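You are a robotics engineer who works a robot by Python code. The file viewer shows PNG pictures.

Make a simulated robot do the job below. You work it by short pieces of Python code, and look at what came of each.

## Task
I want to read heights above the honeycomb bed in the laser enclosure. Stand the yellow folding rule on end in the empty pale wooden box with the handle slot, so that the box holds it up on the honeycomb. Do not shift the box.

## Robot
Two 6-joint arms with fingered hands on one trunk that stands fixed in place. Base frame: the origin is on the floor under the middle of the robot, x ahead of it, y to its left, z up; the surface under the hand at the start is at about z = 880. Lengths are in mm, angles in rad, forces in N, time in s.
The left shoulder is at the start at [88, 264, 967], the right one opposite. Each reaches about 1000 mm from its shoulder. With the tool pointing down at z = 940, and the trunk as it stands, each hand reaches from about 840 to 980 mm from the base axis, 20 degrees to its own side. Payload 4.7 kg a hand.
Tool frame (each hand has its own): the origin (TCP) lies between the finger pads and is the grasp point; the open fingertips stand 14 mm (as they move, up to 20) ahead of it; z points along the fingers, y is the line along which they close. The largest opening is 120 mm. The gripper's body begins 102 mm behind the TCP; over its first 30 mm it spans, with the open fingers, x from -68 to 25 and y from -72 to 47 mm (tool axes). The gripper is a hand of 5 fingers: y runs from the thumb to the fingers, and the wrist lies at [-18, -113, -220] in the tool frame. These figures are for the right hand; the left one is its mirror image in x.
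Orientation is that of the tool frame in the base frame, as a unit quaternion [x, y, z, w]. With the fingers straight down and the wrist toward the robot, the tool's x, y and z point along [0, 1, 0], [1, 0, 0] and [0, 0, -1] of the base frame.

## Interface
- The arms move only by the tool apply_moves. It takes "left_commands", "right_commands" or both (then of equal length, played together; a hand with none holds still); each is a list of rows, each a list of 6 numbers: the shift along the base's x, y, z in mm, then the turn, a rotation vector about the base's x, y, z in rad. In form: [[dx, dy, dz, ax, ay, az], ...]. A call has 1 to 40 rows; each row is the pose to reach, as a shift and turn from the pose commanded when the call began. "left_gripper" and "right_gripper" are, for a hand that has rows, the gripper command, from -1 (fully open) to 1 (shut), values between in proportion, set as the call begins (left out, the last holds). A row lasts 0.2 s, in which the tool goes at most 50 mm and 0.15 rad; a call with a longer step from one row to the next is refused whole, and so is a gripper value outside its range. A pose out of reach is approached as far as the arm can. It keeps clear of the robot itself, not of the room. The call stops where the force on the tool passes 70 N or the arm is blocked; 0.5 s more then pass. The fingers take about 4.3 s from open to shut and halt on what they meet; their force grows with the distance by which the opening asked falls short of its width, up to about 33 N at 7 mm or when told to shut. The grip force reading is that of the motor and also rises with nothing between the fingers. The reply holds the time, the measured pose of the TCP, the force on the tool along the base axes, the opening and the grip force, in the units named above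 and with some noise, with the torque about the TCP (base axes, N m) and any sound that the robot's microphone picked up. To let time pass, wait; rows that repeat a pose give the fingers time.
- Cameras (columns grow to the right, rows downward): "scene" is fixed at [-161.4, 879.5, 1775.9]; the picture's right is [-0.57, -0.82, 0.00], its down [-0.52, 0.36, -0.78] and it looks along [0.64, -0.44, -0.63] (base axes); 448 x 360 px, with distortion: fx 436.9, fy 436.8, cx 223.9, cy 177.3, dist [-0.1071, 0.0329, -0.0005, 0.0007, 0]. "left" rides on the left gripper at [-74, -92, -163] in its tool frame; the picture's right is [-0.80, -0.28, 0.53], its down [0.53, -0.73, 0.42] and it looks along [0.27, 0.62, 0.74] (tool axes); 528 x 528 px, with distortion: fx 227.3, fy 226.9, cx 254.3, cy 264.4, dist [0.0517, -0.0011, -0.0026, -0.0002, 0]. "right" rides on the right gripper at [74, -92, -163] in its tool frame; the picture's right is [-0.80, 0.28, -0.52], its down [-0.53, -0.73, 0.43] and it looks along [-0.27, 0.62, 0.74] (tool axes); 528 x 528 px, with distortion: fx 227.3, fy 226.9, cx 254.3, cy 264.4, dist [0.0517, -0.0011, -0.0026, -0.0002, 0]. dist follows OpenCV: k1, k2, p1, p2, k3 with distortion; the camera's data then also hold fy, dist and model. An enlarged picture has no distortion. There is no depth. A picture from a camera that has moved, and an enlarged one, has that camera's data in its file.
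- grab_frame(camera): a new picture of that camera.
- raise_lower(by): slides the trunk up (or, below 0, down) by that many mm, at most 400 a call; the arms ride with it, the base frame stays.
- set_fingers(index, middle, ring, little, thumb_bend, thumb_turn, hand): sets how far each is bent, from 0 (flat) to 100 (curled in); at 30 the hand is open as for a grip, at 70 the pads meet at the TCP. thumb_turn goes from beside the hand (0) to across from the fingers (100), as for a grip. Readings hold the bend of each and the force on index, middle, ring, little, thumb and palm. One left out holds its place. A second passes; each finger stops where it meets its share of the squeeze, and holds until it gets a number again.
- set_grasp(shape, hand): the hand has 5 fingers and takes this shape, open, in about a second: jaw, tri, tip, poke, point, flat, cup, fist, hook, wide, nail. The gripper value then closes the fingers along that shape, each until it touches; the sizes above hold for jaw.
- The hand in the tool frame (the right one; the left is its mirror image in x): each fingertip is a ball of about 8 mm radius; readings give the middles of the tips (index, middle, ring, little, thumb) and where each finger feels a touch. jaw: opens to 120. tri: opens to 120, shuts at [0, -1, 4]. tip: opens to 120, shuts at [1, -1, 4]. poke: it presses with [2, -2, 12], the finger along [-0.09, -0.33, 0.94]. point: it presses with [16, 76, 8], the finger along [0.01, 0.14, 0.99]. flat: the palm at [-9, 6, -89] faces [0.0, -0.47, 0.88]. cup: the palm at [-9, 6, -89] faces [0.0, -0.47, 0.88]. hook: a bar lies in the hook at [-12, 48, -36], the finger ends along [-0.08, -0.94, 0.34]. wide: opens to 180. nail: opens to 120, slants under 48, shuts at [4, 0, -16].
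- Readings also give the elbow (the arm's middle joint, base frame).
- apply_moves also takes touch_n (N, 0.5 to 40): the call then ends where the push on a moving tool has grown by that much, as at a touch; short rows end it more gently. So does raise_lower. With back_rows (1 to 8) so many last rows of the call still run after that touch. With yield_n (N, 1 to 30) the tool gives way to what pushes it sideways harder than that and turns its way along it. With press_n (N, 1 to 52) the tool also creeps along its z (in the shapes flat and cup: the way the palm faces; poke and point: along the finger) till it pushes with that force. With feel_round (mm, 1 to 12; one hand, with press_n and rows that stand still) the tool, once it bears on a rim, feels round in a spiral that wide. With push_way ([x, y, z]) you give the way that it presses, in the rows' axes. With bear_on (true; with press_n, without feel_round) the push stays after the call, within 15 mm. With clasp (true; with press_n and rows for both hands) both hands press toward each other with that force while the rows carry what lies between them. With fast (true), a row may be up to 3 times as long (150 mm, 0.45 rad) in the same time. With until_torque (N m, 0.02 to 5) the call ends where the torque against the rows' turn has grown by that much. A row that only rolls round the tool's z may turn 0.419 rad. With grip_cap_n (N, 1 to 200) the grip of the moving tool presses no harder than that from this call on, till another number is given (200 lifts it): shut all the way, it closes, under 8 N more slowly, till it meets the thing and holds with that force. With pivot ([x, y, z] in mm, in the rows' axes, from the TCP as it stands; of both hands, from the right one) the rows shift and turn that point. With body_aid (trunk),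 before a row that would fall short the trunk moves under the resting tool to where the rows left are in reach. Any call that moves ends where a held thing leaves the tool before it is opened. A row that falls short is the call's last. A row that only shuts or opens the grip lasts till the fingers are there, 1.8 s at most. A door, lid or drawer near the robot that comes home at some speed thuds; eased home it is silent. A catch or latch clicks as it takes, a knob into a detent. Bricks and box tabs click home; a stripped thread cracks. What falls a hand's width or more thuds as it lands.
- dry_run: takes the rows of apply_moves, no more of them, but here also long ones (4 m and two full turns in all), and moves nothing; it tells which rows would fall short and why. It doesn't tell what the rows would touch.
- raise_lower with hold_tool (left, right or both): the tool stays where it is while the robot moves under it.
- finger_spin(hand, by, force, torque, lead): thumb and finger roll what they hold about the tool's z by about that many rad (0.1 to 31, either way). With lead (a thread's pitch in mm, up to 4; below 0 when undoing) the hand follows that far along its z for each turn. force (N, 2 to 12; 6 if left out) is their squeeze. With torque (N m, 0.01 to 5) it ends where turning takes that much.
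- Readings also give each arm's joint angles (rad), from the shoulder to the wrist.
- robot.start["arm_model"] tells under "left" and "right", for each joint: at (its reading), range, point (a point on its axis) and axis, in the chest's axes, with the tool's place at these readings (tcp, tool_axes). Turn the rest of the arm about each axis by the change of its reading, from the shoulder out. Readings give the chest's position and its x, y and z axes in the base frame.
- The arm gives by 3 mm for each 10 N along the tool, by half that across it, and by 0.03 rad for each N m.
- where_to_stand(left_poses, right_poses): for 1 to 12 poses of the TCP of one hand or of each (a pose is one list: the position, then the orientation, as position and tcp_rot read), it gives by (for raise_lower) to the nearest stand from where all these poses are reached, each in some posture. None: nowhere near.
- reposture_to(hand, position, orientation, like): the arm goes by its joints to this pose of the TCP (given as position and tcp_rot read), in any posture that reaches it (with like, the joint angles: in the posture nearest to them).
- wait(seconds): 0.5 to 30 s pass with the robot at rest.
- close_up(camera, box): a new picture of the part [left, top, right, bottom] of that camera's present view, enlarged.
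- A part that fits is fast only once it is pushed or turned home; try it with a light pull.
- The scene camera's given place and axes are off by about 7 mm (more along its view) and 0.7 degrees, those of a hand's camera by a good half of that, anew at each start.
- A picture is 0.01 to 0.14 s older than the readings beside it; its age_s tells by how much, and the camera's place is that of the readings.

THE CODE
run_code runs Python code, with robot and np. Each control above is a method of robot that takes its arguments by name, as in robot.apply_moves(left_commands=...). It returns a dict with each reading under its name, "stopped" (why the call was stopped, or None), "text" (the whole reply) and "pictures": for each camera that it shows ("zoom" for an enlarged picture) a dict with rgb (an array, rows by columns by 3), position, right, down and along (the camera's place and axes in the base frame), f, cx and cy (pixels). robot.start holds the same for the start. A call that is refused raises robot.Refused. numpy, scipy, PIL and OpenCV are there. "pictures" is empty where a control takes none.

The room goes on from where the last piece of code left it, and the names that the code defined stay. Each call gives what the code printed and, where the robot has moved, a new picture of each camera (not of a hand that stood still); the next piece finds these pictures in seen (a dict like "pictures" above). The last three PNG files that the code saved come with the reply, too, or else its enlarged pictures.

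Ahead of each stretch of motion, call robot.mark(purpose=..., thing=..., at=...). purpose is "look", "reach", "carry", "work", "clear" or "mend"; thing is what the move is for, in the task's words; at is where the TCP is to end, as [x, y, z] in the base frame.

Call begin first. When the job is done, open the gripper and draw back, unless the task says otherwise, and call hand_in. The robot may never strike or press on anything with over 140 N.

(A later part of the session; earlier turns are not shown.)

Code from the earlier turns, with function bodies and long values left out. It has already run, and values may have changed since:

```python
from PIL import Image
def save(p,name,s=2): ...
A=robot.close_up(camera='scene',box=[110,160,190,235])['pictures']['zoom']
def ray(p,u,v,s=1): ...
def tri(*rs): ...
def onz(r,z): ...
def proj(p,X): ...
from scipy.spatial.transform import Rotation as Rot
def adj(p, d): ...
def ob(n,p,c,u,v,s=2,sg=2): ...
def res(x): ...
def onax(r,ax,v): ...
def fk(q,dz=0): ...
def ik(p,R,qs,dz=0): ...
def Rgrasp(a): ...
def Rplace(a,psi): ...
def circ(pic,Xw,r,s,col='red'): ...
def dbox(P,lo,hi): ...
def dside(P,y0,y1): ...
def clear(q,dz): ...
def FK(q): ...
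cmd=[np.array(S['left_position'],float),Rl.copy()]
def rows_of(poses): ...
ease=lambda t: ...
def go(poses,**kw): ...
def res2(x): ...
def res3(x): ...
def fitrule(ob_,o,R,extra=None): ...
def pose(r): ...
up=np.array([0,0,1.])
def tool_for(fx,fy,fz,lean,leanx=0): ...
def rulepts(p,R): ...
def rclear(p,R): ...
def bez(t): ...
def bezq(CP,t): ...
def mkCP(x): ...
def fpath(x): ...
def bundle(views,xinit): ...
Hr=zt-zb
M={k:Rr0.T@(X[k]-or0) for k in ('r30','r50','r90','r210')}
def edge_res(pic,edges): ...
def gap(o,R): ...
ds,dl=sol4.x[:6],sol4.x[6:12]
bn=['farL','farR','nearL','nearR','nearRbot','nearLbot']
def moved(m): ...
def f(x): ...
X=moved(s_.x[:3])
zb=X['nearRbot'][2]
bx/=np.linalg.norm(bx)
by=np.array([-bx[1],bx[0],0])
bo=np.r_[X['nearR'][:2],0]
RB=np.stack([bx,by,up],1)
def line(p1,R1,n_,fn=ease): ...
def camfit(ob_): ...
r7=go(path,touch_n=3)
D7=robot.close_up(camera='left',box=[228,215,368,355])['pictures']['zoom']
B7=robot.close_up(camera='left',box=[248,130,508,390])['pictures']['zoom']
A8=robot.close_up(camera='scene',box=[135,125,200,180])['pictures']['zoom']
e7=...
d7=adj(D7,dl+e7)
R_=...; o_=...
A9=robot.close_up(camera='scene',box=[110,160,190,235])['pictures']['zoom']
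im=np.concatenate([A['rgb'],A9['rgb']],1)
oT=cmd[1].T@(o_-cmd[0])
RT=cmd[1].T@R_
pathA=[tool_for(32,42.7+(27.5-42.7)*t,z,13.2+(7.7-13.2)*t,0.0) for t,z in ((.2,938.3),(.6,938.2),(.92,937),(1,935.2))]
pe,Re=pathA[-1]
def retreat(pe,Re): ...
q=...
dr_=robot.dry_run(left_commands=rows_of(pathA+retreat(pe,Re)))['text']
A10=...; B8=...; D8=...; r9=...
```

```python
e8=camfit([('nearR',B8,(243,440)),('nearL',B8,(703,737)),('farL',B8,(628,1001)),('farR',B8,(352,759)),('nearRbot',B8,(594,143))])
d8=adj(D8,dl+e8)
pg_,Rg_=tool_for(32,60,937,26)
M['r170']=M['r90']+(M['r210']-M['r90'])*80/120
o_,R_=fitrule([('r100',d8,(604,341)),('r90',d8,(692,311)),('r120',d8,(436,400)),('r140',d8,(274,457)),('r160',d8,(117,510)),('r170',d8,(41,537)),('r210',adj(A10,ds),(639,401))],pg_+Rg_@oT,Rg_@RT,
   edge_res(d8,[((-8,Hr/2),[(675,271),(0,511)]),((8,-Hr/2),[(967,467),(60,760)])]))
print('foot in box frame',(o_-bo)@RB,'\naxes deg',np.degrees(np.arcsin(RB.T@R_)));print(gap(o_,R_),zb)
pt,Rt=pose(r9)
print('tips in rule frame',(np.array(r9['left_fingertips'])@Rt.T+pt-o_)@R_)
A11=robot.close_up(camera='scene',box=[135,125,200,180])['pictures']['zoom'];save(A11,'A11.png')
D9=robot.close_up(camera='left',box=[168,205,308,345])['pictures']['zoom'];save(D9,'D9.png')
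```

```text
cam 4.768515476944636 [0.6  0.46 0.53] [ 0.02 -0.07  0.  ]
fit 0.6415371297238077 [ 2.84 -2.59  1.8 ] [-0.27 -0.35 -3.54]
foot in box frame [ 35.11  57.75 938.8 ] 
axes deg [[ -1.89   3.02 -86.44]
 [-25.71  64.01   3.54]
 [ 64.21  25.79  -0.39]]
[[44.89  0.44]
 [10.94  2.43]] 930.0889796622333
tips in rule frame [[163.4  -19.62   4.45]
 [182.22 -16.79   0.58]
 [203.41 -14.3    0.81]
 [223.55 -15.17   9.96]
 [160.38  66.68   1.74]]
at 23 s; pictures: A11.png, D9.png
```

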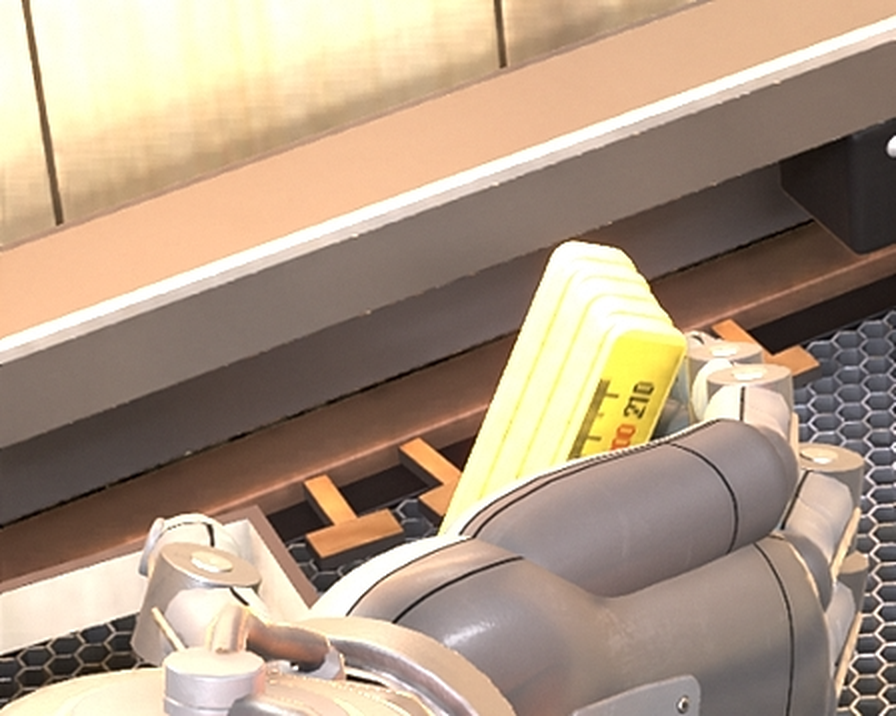

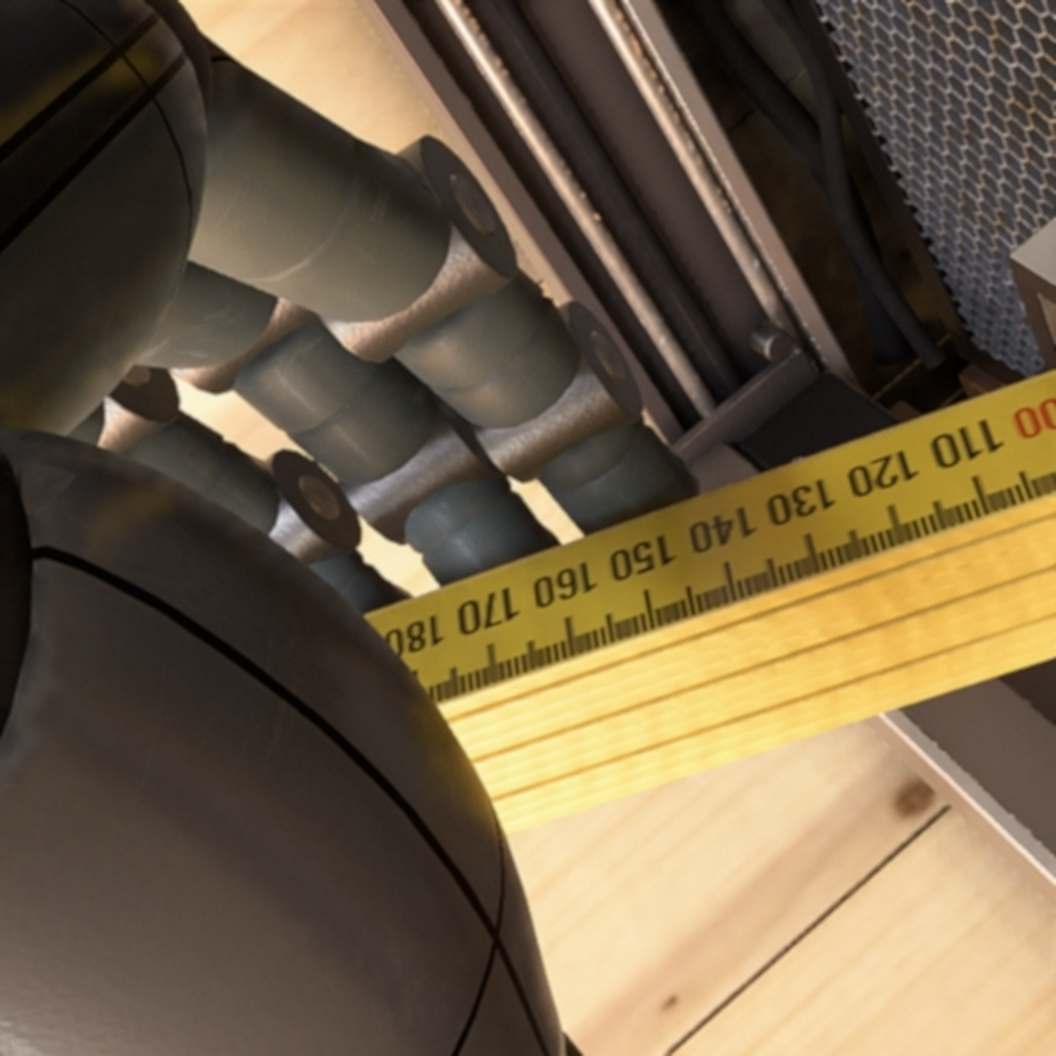

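```python
robot.mark(purpose='mend',thing='yellow folding rule',at=pe.round().tolist())
r10=go([(pe,Re)],left_gripper=0.82)
D10=robot.close_up(camera='left',box=[228,215,368,355])['pictures']['zoom'];save(D10,'D10.png')
B10=robot.close_up(camera='left',box=[248,130,508,390])['pictures']['zoom'];save(B10,'B10.png')
A12=robot.close_up(camera='scene',box=[135,125,200,180])['pictures']['zoom'];save(A12,'A12.png')
```

```text
max step 0.0 0.0
t: 25.4
left_position: [660.8, 499.8, 1098.9]
left_tcp_rot: [0.761, -0.182, 0.619, -0.063]
left_force: [-1.0, 0.3, 1.6]
left_mean force: [0.14, 0.22, 0.42]
left_wrist_torque: [0.17, 0.03, 0.02]
left_finger_gap: 13.1
left_gripper_force: 14.3
left_shape: jaw
left_bend: [67.0, 67.0, 67.0, 69.0, 65.0, 100.0]
left_finger forces: [7.9, 3.7, 3.7, 1.5, 17.5, 0.0]
left_fingertips: [[-6.9, 13.7, 3.8], [13.5, 14.2, 4.4], [32.9, 13.6, 0.9], [50.6, 12.8, -14.1], [0.3, -16.0, 3.3]]
left_touch: [[-7.5, 7.9, 4.0], [13.1, 7.2, 4.4], [32.5, 6.8, 0.7], [51.2, 7.4, -14.6], [-0.8, -9.9, 3.0]]
left_joint angles: [-0.265, 2.377, 0.0, 1.527, 0.51, 0.871, -0.106]
left_elbow: [150.6, 568.2, 1254.2]
left joints allow a turn about the tool's z of: [1.047, -2.443]
trunk travel left (down, up): [-436.0, 504.0]
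chest position: [2.3, 1.3, 957.4]
chest axes: [[1.0, 0.0, -0.0037], [-0.0001, 1.0, -0.0024], [0.0037, 0.0024, 1.0]]
at 25 s; pictures: scene, left, D10.png, B10.png, A12.png
```

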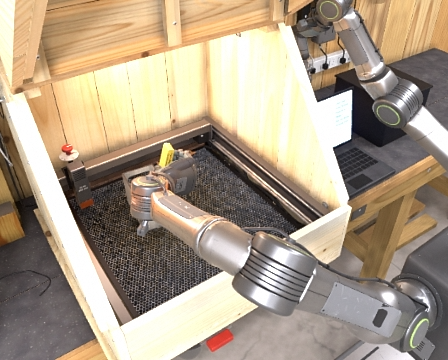

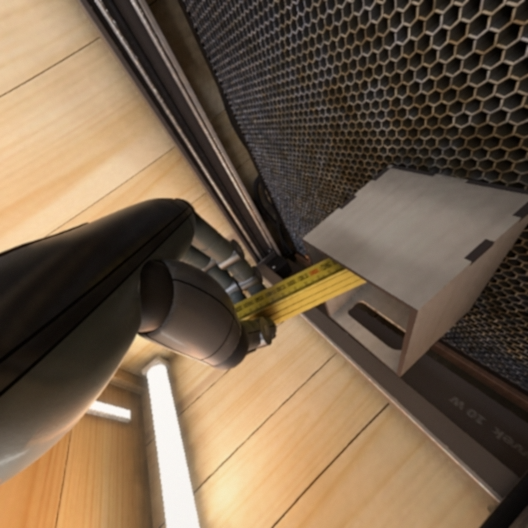

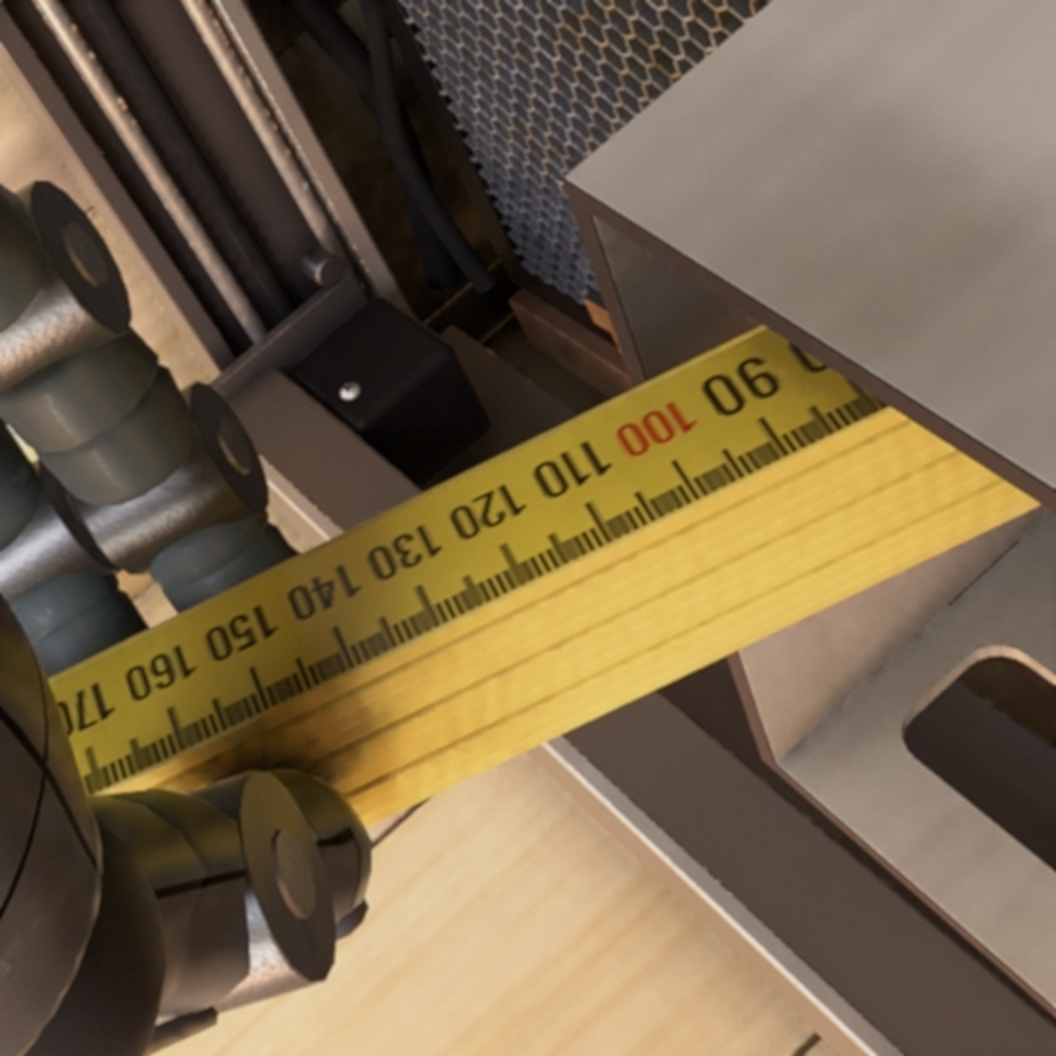

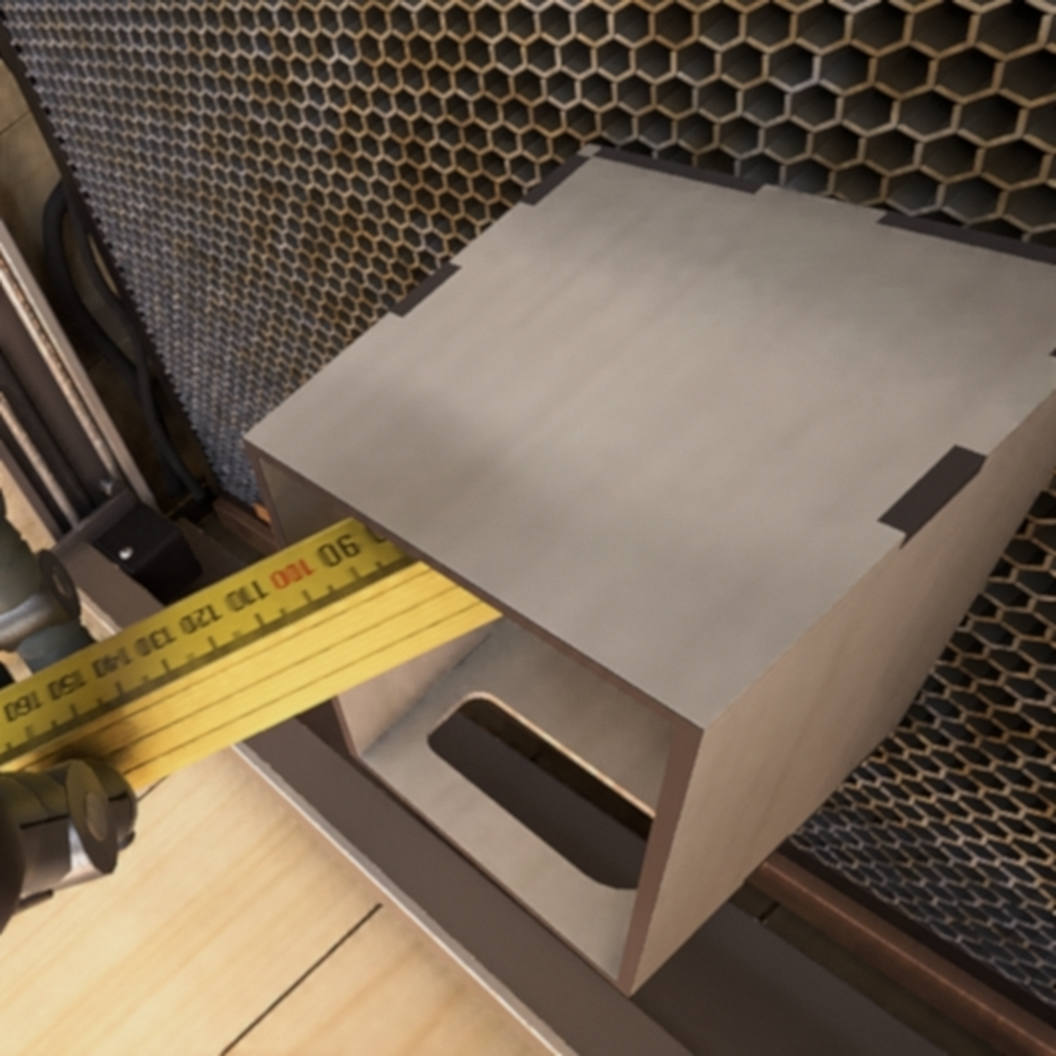

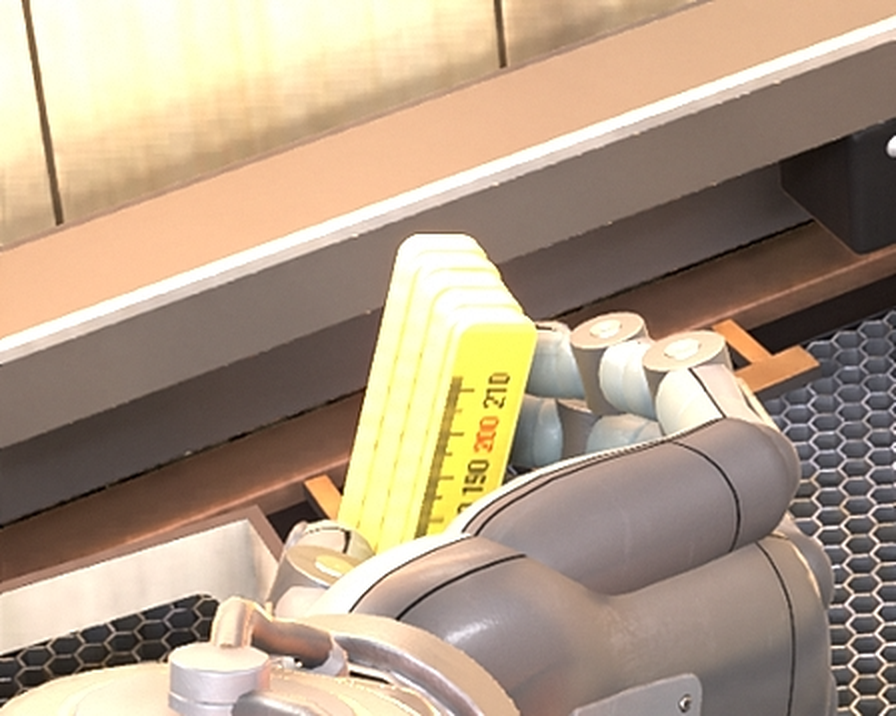

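```python
e10=camfit([('nearR',B10,(243,437)),('nearL',B10,(703,731)),('farL',B10,(630,997)),('farR',B10,(353,758)),('nearRbot',B10,(591,142)),('screw',B10,(125,553))])
d10=adj(D10,dl+e10)
pg_,Rg_=tool_for(34,55,937,17)
o_,R_=fitrule([('r100',d10,(655,429)),('r90',d10,(741,387)),('r120',d10,(487,512)),('r140',d10,(323,593)),('r160',d10,(161,673)),('r210',adj(A12,ds),(496,391))],pg_+Rg_@oT,Rg_@RT,
   edge_res(d10,[((-8,Hr/2),[(762,324),(45,678)]),((8,-Hr/2),[(1041,504),(365,827)])]))
print('foot in box frame',(o_-bo)@RB,'\naxes deg',np.degrees(np.arcsin(RB.T@R_)));print(gap(o_,R_),zb)
oT=cmd[1].T@(o_-cmd[0]);RT=cmd[1].T@R_;print(oT,RT)
p1,R1=tool_for(32,32,940,7.5);print(p1-cmd[0],np.degrees(Rot.from_matrix(R1@cmd[1].T).as_rotvec()),gap(p1+R1@oT,R1@RT))
q,e=ik(p1,R1,np.array(r10['left_joint angles']));print(q,e,clear(q,0))
```

```text
cam 10.872226725385284 [0.72 0.23 1.62] [ 0.11 -0.13  0.01]
fit 0.4766126007412618 [-0.53  1.09  0.82] [ 0.06 -0.45 -2.79]
foot in box frame [ 33.35  56.03 937.82] 
axes deg [[ -1.24   2.54 -87.18]
 [-17.08  72.68   2.79]
 [ 72.87  17.12  -0.43]]
[[44.54 15.11]
 [10.57 16.69]] 930.0889796622333
[-161.42    3.6    44.99] [[ 0.97 -0.03 -0.23]
 [-0.02 -1.    0.05]
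 [-0.23 -0.04 -0.97]]
[2.53 2.79 8.  ] [-9.47  1.76  2.75] [[45.7   8.73]
 [11.7   8.73]]
[-0.29  2.35  0.    1.51  0.62  0.9  -0.05] 6.197633948801397e-13 ('wr-left', 88, 0.257)
at 25 s; pictures: none, as the robot has not moved
```

```python
p0,R0_=cmd[0].copy(),cmd[1].copy();rv=Rot.from_matrix(R1@R0_.T).as_rotvec()
f0=p0+R0_@oT;f1=p1+R1@oT
path=[]
for t,dz_ in ((0,3),(.08,5),(.3,5),(.55,4.5),(.8,3),(.95,1.2),(1,0)):
    R=Rot.from_rotvec(rv*t).as_matrix()@R0_;path.append((f0+(f1-f0)*t+[0,0,dz_]-R@oT,R))
robot.mark(purpose='mend',thing='yellow folding rule',at=p1.round().tolist())
r11=go(path)
D11=robot.close_up(camera='left',box=[228,215,368,355])['pictures']['zoom'];save(D11,'D11.png')
B11=robot.close_up(camera='left',box=[268,150,528,410])['pictures']['zoom'];save(B11,'B11.png')
A13=robot.close_up(camera='scene',box=[135,125,200,180])['pictures']['zoom'];save(A13,'A13.png')
for n_ in bn+['screw']: print(n_,(proj(adj(B11,dl+e10),X[n_])[0]+.5)*2-.5)
```

```text
max step 3.0 0.043708750195211796
t: 27.3
left_position: [663.0, 502.5, 1106.7]
left_tcp_rot: [0.776, -0.111, 0.621, -0.01]
left_force: [0.6, 0.2, -1.1]
left_wrist_torque: [-0.01, -0.03, 0.01]
left_finger_gap: 13.0
left_gripper_force: 11.3
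left_shape: jaw
left_bend: [66.0, 67.0, 68.0, 70.0, 65.0, 100.0]
left_finger forces: [6.1, 2.1, 1.8, 0.1, 9.9, 0.0]
left_fingertips: [[-7.4, 15.0, 4.4], [13.2, 13.3, 4.4], [32.5, 12.0, 0.8], [49.3, 11.9, -14.2], [-0.3, -15.9, 3.0]]
left_touch: [[-7.4, 9.2, 3.5], [12.6, 7.3, 3.8], [32.0, 4.9, 0.2], -, [0.3, -8.8, 3.7]]
left_joint angles: [-0.276, 2.356, 0.0, 1.522, 0.632, 0.88, -0.058]
left_elbow: [149.7, 571.9, 1248.0]
left joints allow a turn about the tool's z of: [1.047, -2.269]
trunk travel left (down, up): [-436.0, 504.0]
chest position: [2.6, 1.6, 957.4]
chest axes: [[1.0, 0.0, -0.004], [0.0, 1.0, -0.0027], [0.004, 0.0027, 1.0]]
farL [560.24 957.07]
farR [320.59 666.87]
nearL [688.82 756.17]
nearR [256.16 353.86]
nearRbot [698.31  74.66]
nearLbot [1353.44  331.36]
screw [128.4  419.32]
at 27 s; pictures: scene, left, D11.png, B11.png, A13.png
```

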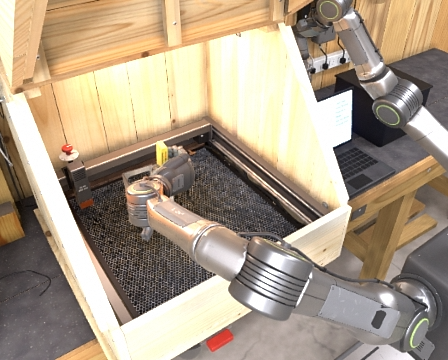

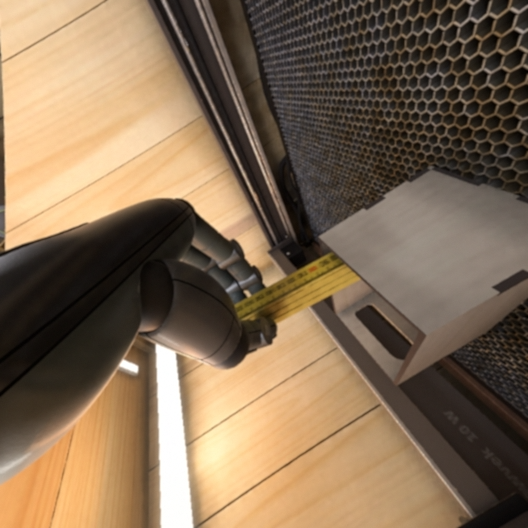

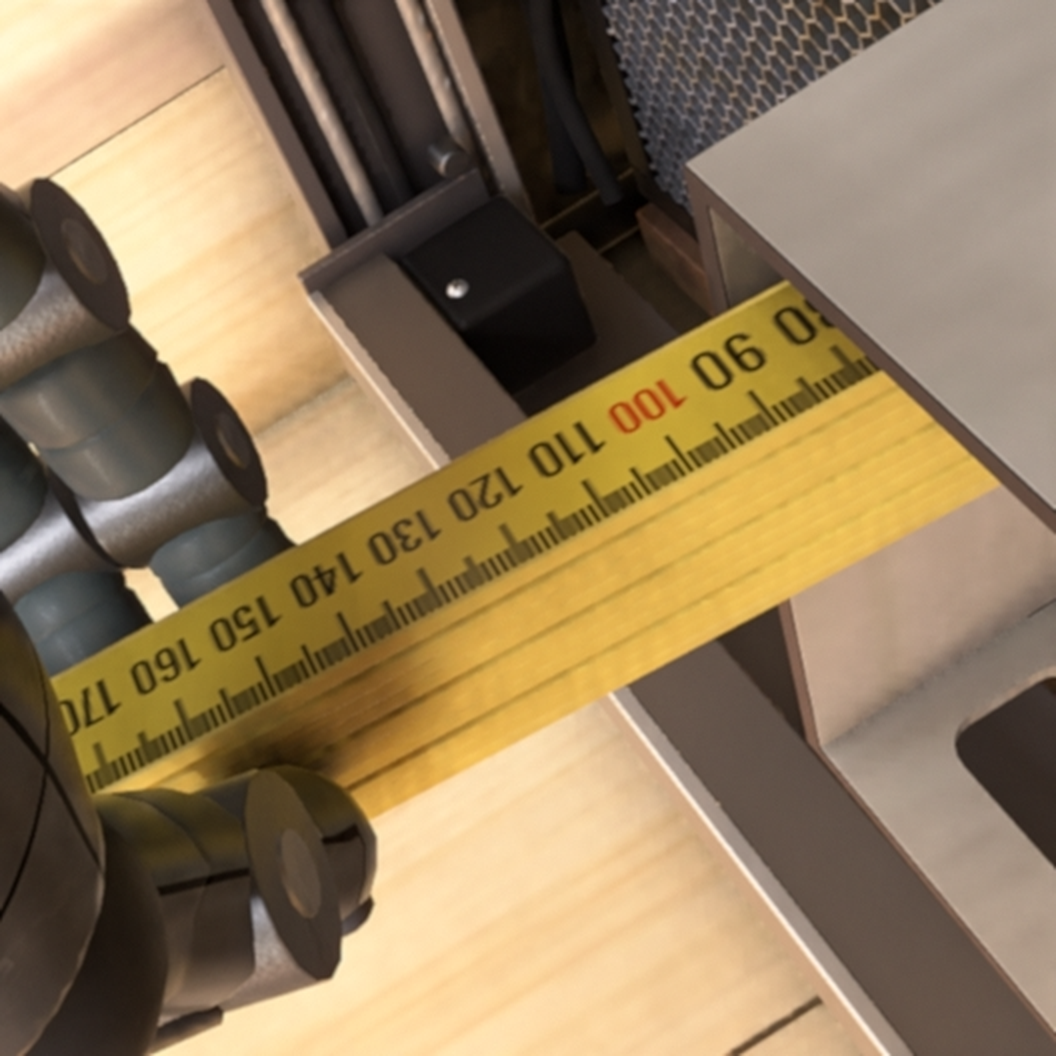

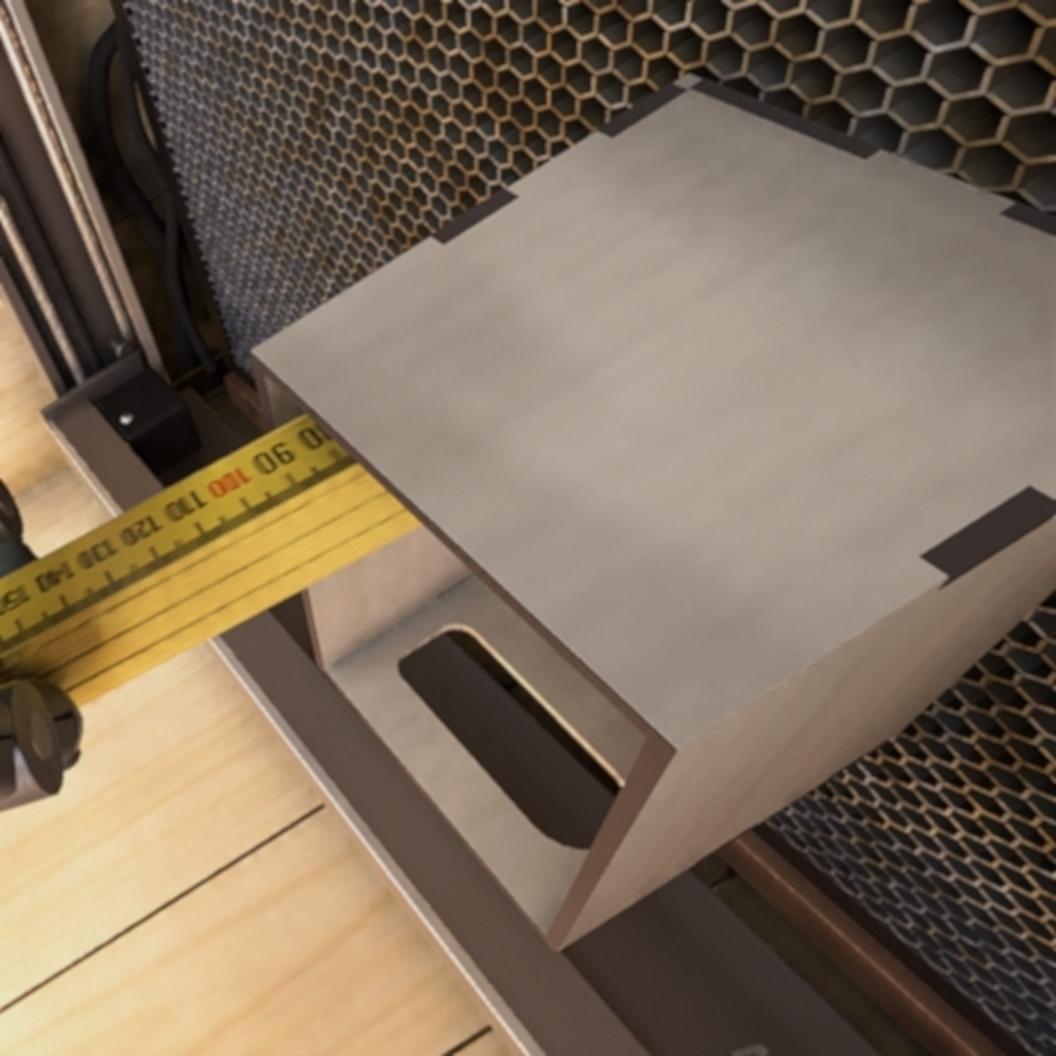

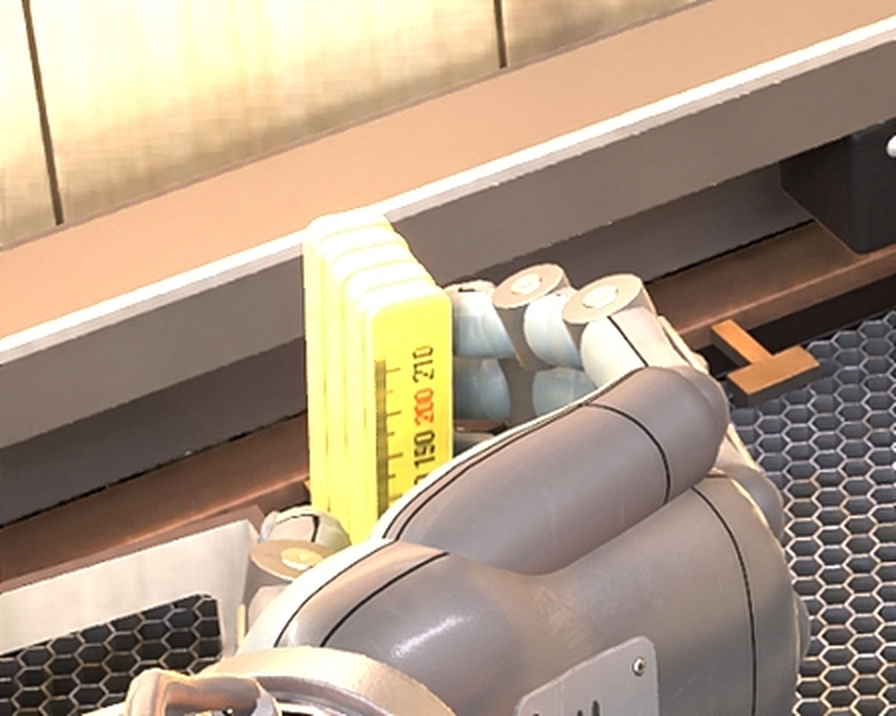

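```python
e11=camfit([('nearR',B11,(251,351)),('nearL',B11,(679,749)),('farL',B11,(556,953)),('farR',B11,(319,668)),('nearRbot',B11,(691,71)),('screw',B11,(126,419))])
d11=adj(D11,dl+e11)
o_,R_=fitrule([('r100',d11,(646,406)),('r90',d11,(728,362)),('r120',d11,(485,493)),('r140',d11,(326,579)),('r160',d11,(166,666)),('r210',adj(A13,ds),(423,365))],cmd[0]+cmd[1]@oT,cmd[1]@RT,
   edge_res(d11,[((-8,Hr/2),[(785,279),(48,679)]),((8,-Hr/2),[(1001,487),(370,819)])]))
print('foot in box frame',(o_-bo)@RB,'\naxes deg',np.degrees(np.arcsin(RB.T@R_)));print(gap(o_,R_),zb)
print(cmd[1].T@(o_-cmd[0]),cmd[1].T@R_,(cmd[0]-bo)@RB)
```

```text
cam 5.658174835212795 [0.98 0.66 0.79] [ 0.09 -0.05  0.06]
fit 1.2755508323690166 [  2.6  -10.34  -2.93] [-3.43 -0.74  0.94]
foot in box frame [ 35.77  22.03 937.07] 
axes deg [[ -1.03  -1.05 -88.53]
 [ -4.19  85.7   -0.97]
 [ 85.69   4.17  -1.1 ]]
[[47.93  4.19]
 [13.93  3.56]] 930.0889796622333
[-161.84   13.71   49.45] [[ 0.97 -0.09 -0.25]
 [-0.07 -1.    0.07]
 [-0.25 -0.05 -0.97]] [  25.85   11.46 1106.23]
at 27 s; pictures: none, as the robot has not moved
```

```python
oT=cmd[1].T@(o_-cmd[0]);RT=cmd[1].T@R_
Rc=Rot.from_rotvec(-bx*np.radians(0.8)+by*np.radians(0.4)).as_matrix()
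R1=Rc@cmd[1];p1=o_+RB@[-2,-2.2,-3]-R1@oT
print(p1-cmd[0],gap(p1+R1@oT,R1@RT))
robot.mark(purpose='carry',thing='yellow folding rule',at=p1.round().tolist())
r12=go([(p1+[0,0,2.6],R1),(p1+[0,0,1.2],R1),(p1,R1)])
if r12['stopped'] is None:
    robot.mark(purpose='clear',thing='yellow folding rule',at=p1.round().tolist())
    r13=go([(p1,R1)],left_gripper=-0.15)
    D12=robot.close_up(camera='left',box=[228,215,368,355])['pictures']['zoom'];save(D12,'D12.png')
    B12=robot.close_up(camera='left',box=[268,150,528,410])['pictures']['zoom'];save(B12,'B12.png')
    A14=robot.close_up(camera='scene',box=[135,125,200,180])['pictures']['zoom'];save(A14,'A14.png')
```

```text
[-0.79  0.26 -2.8 ] [[46.55  3.12]
 [12.55  2.51]]
max step 1.3999999999998636 0.015610699402312727
t: 28.2
left_position: [661.8, 504.1, 1104.1]
left_tcp_rot: [0.779, -0.105, 0.618, -0.003]
left_force: [0.0, -0.8, 0.9]
left_wrist_torque: [-0.03, 0.03, 0.0]
left_finger_gap: 13.0
left_gripper_force: 11.5
left_shape: jaw
left_bend: [66.0, 67.0, 68.0, 70.0, 65.0, 100.0]
left_finger forces: [6.0, 2.1, 1.8, 0.1, 10.1, 0.0]
left_fingertips: [[-7.4, 15.0, 4.4], [13.2, 13.3, 4.4], [32.6, 13.0, 0.5], [49.3, 11.9, -14.2], [-0.3, -15.9, 3.0]]
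left_touch: [[-7.6, 8.9, 4.4], [12.0, 7.3, 4.2], [31.0, 5.2, 0.0], -, [0.8, -9.1, 3.2]]
left_joint angles: [-0.279, 2.354, 0.0, 1.517, 0.635, 0.888, -0.045]
left_elbow: [149.5, 575.9, 1241.9]
left joints allow a turn about the tool's z of: [1.047, -2.269]
trunk travel left (down, up): [-436.0, 504.0]
chest position: [2.4, 1.4, 957.4]
chest axes: [[1.0, 0.0, -0.0038], [0.0, 1.0, -0.0025], [0.0038, 0.0025, 1.0]]
max step 0.0 0.0
t: 30.2
left_position: [662.8, 504.0, 1103.9]
left_tcp_rot: [0.779, -0.105, 0.618, -0.003]
left_force: [-0.4, 0.6, -0.3]
left_mean force: [0.15, -0.02, 0.74]
left_wrist_torque: [0.01, 0.02, 0.01]
left_finger_gap: 66.7
left_gripper_force: 0.1
left_shape: jaw
left_bend: [47.0, 47.0, 47.0, 47.0, 49.0, 100.0]
left_finger forces: [0.0, 0.0, 0.1, 0.0, 0.0, 0.1]
left_fingertips: [[-8.1, 42.6, 5.0], [12.3, 42.0, 4.7], [33.2, 43.2, 1.8], [51.6, 46.0, -14.1], [0.0, -44.7, 3.3]]
left_joint angles: [-0.281, 2.353, 0.0, 1.518, 0.635, 0.888, -0.047]
left_elbow: [149.5, 575.9, 1241.9]
left joints allow a turn about the tool's z of: [1.047, -2.269]
trunk travel left (down, up): [-436.0, 504.0]
chest position: [2.5, 1.5, 957.4]
chest axes: [[1.0, 0.0, -0.004], [0.0, 1.0, -0.0026], [0.004, 0.0026, 1.0]]
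at 30 s; pictures: scene, left, D12.png, B12.png, A14.png
```

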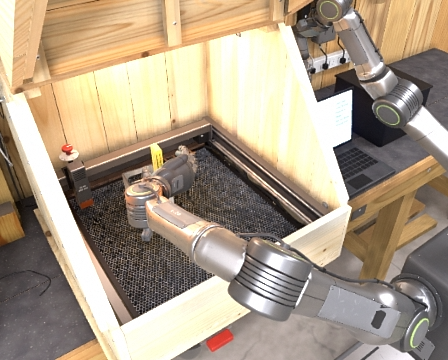

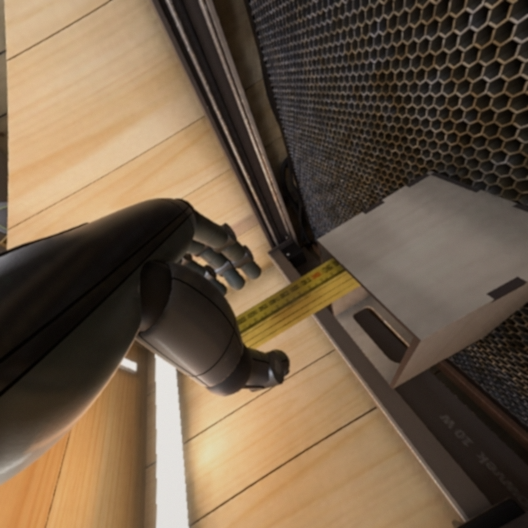

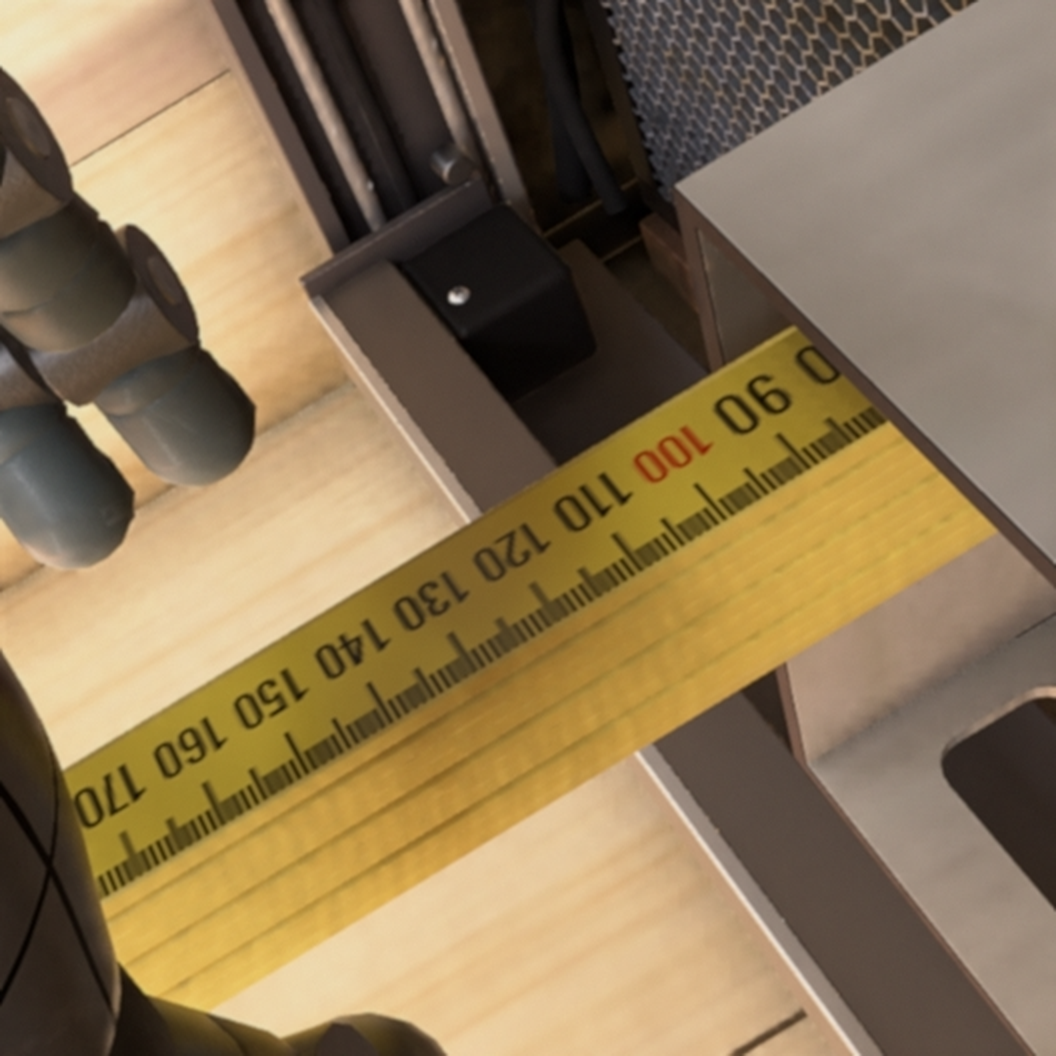

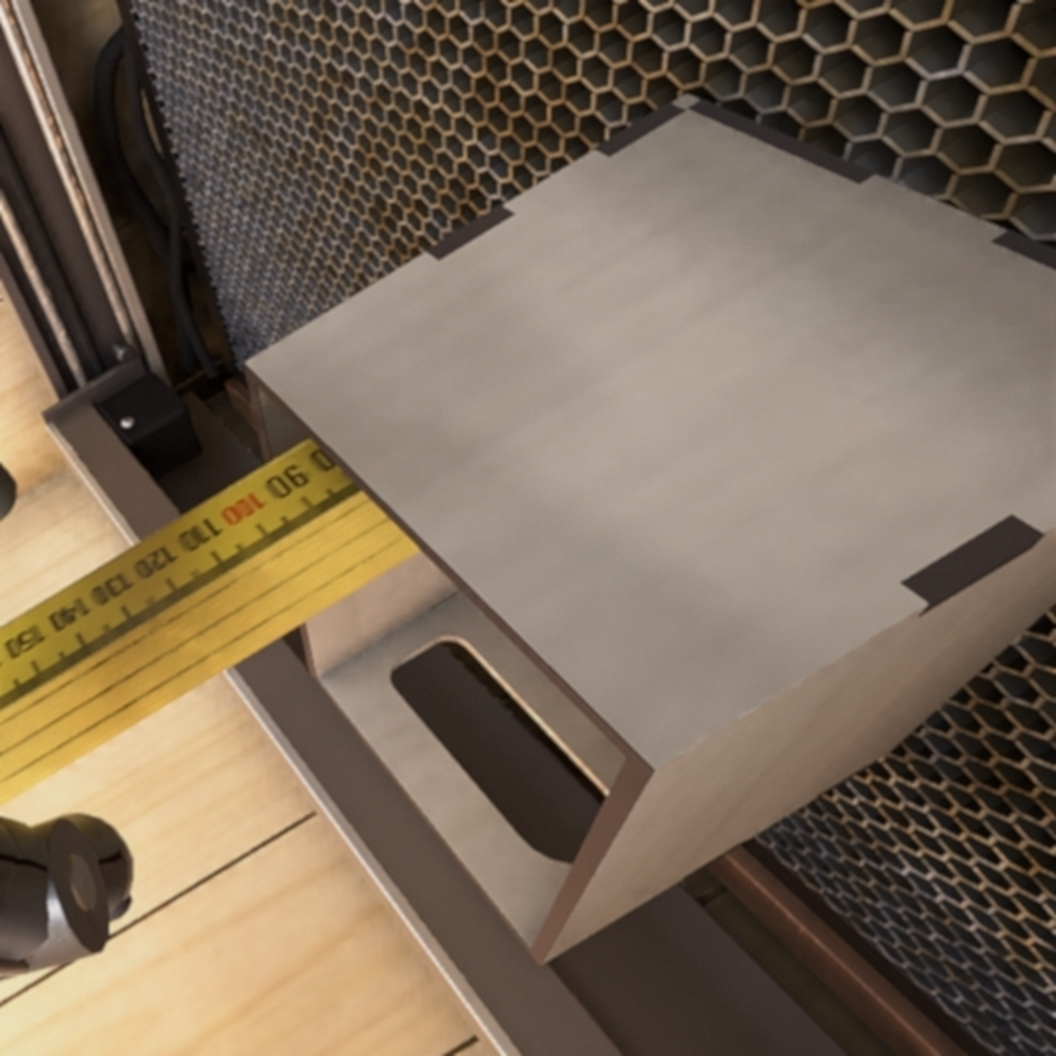

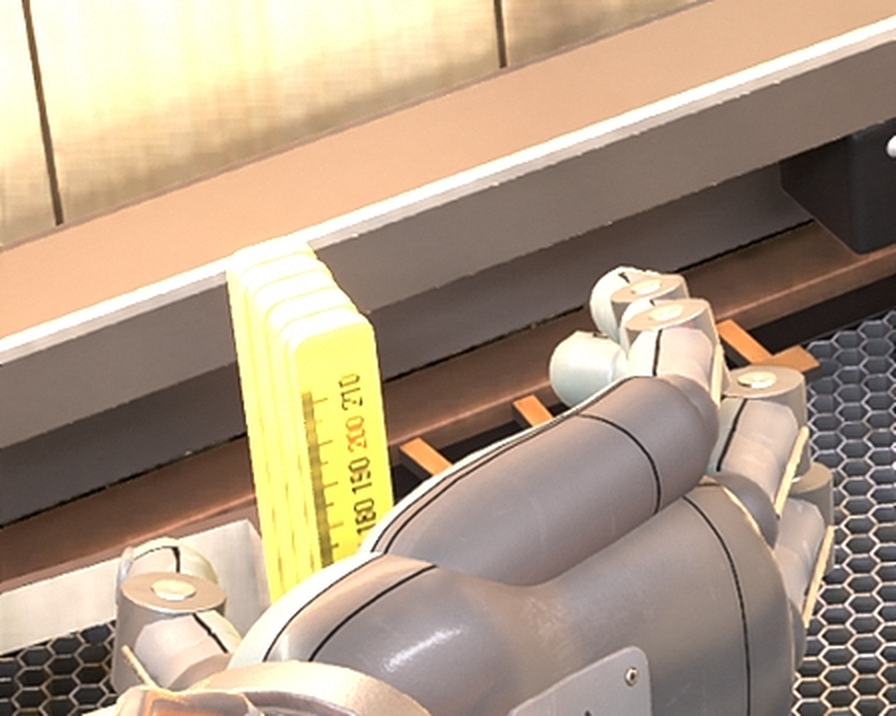

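```python
e12=camfit([('nearR',B12,(244,364)),('nearL',B12,(654,771)),('farL',B12,(542,966)),('farR',B12,(312,677)),('nearRbot',B12,(689,92)),('screw',B12,(127,423))])
d12=adj(D12,dl+e12)
o_,R_=fitrule([('r100',d12,(672,455)),('r90',d12,(752,405)),('r120',d12,(512,553)),('r140',d12,(351,649)),('r160',d12,(190,747)),('r210',adj(A14,ds),(350,392))],cmd[0]+cmd[1]@oT,cmd[1]@RT,
   edge_res(d12,[((-8,Hr/2),[(792,324),(60,772)]),((8,-Hr/2),[(996,536),(212,1010)])]))
print('foot in box frame',(o_-bo)@RB,'\naxes deg',np.degrees(np.arcsin(RB.T@R_)));print(gap(o_,R_),zb)
pt,Rt=pose(r13)
print('tips in rule frame',(np.array(r13['left_fingertips'])@Rt.T+pt-o_)@R_)
A15=robot.close_up(camera='scene',box=[135,125,200,180])['pictures']['zoom']
im=np.concatenate([A14['rgb'],A15['rgb']],1);Image.fromarray(im).resize((im.shape[1]*2,im.shape[0]*2),Image.LANCZOS).save('cmp.png')
def retreat(pe,Re):
    out=[]
    for t in np.linspace(0,1,15)[1:]:
        s=ease(t);k=(max(0,s-.3)/.7)**1.3
        out.append((pe-bx*(170*s-70*s*s)+up*(120*s+35*s*s)-by*95*k,Re))
    return out
q=np.array(r13['left_joint angles'])
pathR=retreat(cmd[0].copy(),cmd[1].copy())
for p,R in pathR:
    q,e=ik(p,R,q);T=(np.array(r13['left_fingertips'])@R.T+p-o_)@R_
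    print(p.round(),q,round(e,1),clear(q,0),(dbox(T,[0,-8,-17],[233,8,17])-9).round())
print(robot.dry_run(left_commands=rows_of(pathR))['text'])
```

```text
cam 9.042308190118808 [1.26 1.05 0.61] [ 0.12 -0.09  0.09]
fit 1.153788588535903 [-1.39  0.99  1.39] [-3.5   0.63  0.32]
foot in box frame [ 32.28  20.66 935.46] 
axes deg [[ -0.39  -1.34 -88.6 ]
 [  0.16  88.65  -1.34]
 [ 89.57  -0.17  -0.39]]
[[45.5  10.02]
 [11.51  9.23]] 930.0889796622333
tips in rule frame [[153.63 -50.02   5.72]
 [173.38 -52.47   1.17]
 [193.99 -56.69  -0.84]
 [215.14 -61.64  10.45]
 [173.78  35.08  -0.74]]
[ 660.  504. 1105.] [-0.28  2.33  0.    1.51  0.61  0.89 -0.03] 0.0 ('wr-left', 87, 0.249) [33. 36. 40. 45. 18.]
[ 653.  505. 1110.] [-0.24  2.31  0.    1.52  0.55  0.88  0.02] 0.0 ('wr-left', 86, 0.229) [33. 36. 40. 45. 18.]
[ 643.  506. 1118.] [-0.17  2.26  0.    1.54  0.45  0.86  0.1 ] 0.0 ('wr-left', 85, 0.199) [34. 36. 40. 46. 18.]
[ 631.  507. 1129.] [-0.07  2.21  0.    1.55  0.32  0.85  0.21] 0.0 ('wr-left', 84, 0.164) [37. 38. 41. 50. 22.]
[ 619.  509. 1141.] [0.04 2.15 0.   1.57 0.17 0.84 0.36] 0.0 ('wr-left', 85, 0.127) [44. 43. 46. 59. 29.]
[ 606.  503. 1156.] [ 0.18  2.08  0.    1.59 -0.03  0.84  0.54] 0.0 ('wr-left', 96, 0.087) [57. 56. 59. 76. 35.]
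[ 593.  493. 1172.] [ 0.33  2.    0.    1.63 -0.23  0.85  0.74] 0.0 ('cam-front', 110, 0.046) [73. 73. 79. 98. 43.]
[ 582.  480. 1189.] [ 0.45  1.96  0.    1.65 -0.37  0.88  0.91] 0.0 ('cam-front', 115, 0.02) [ 91.  92. 101. 121.  57.]
[ 572.  467. 1206.] [ 0.45  2.02  0.    1.67 -0.31  0.86  0.9 ] 0.0 ('cam-front', 124, 0.053) [109. 113. 124. 144.  72.]
[ 564.  453. 1222.] [ 0.42  2.09  0.    1.68 -0.22  0.84  0.86] 0.0 ('hand-roof', 132, 0.091) [128. 134. 145. 166.  88.]
[ 559.  440. 1236.] [ 0.4   2.15  0.    1.68 -0.13  0.82  0.83] 0.0 ('hand-roof', 124, 0.123) [144. 152. 164. 185. 103.]
[ 555.  430. 1248.] [ 0.38  2.2   0.    1.68 -0.06  0.81  0.8 ] 0.0 ('hand-roof', 118, 0.148) [158. 166. 179. 200. 116.]
[ 553.  423. 1256.] [ 0.37  2.24  0.    1.68 -0.02  0.81  0.78] 0.0 ('hand-roof', 114, 0.165) [167. 176. 189. 210. 125.]
[ 552.  421. 1258.] [ 0.37  2.25  0.    1.68 -0.    0.81  0.77] 0.0 ('hand-roof', 112, 0.171) [171. 179. 193. 213. 128.]
max step 23.941303640444648 0.0
every row is in reach
left fingertips at the last pose, as now bent (base frame): [[548.0, 378.0, 1244.0], [553.0, 376.0, 1265.0], [553.0, 372.0, 1285.0], [542.0, 368.0, 1305.0], [562.0, 462.0, 1264.0]]
at 30 s; pictures: scene, cmp.png
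```

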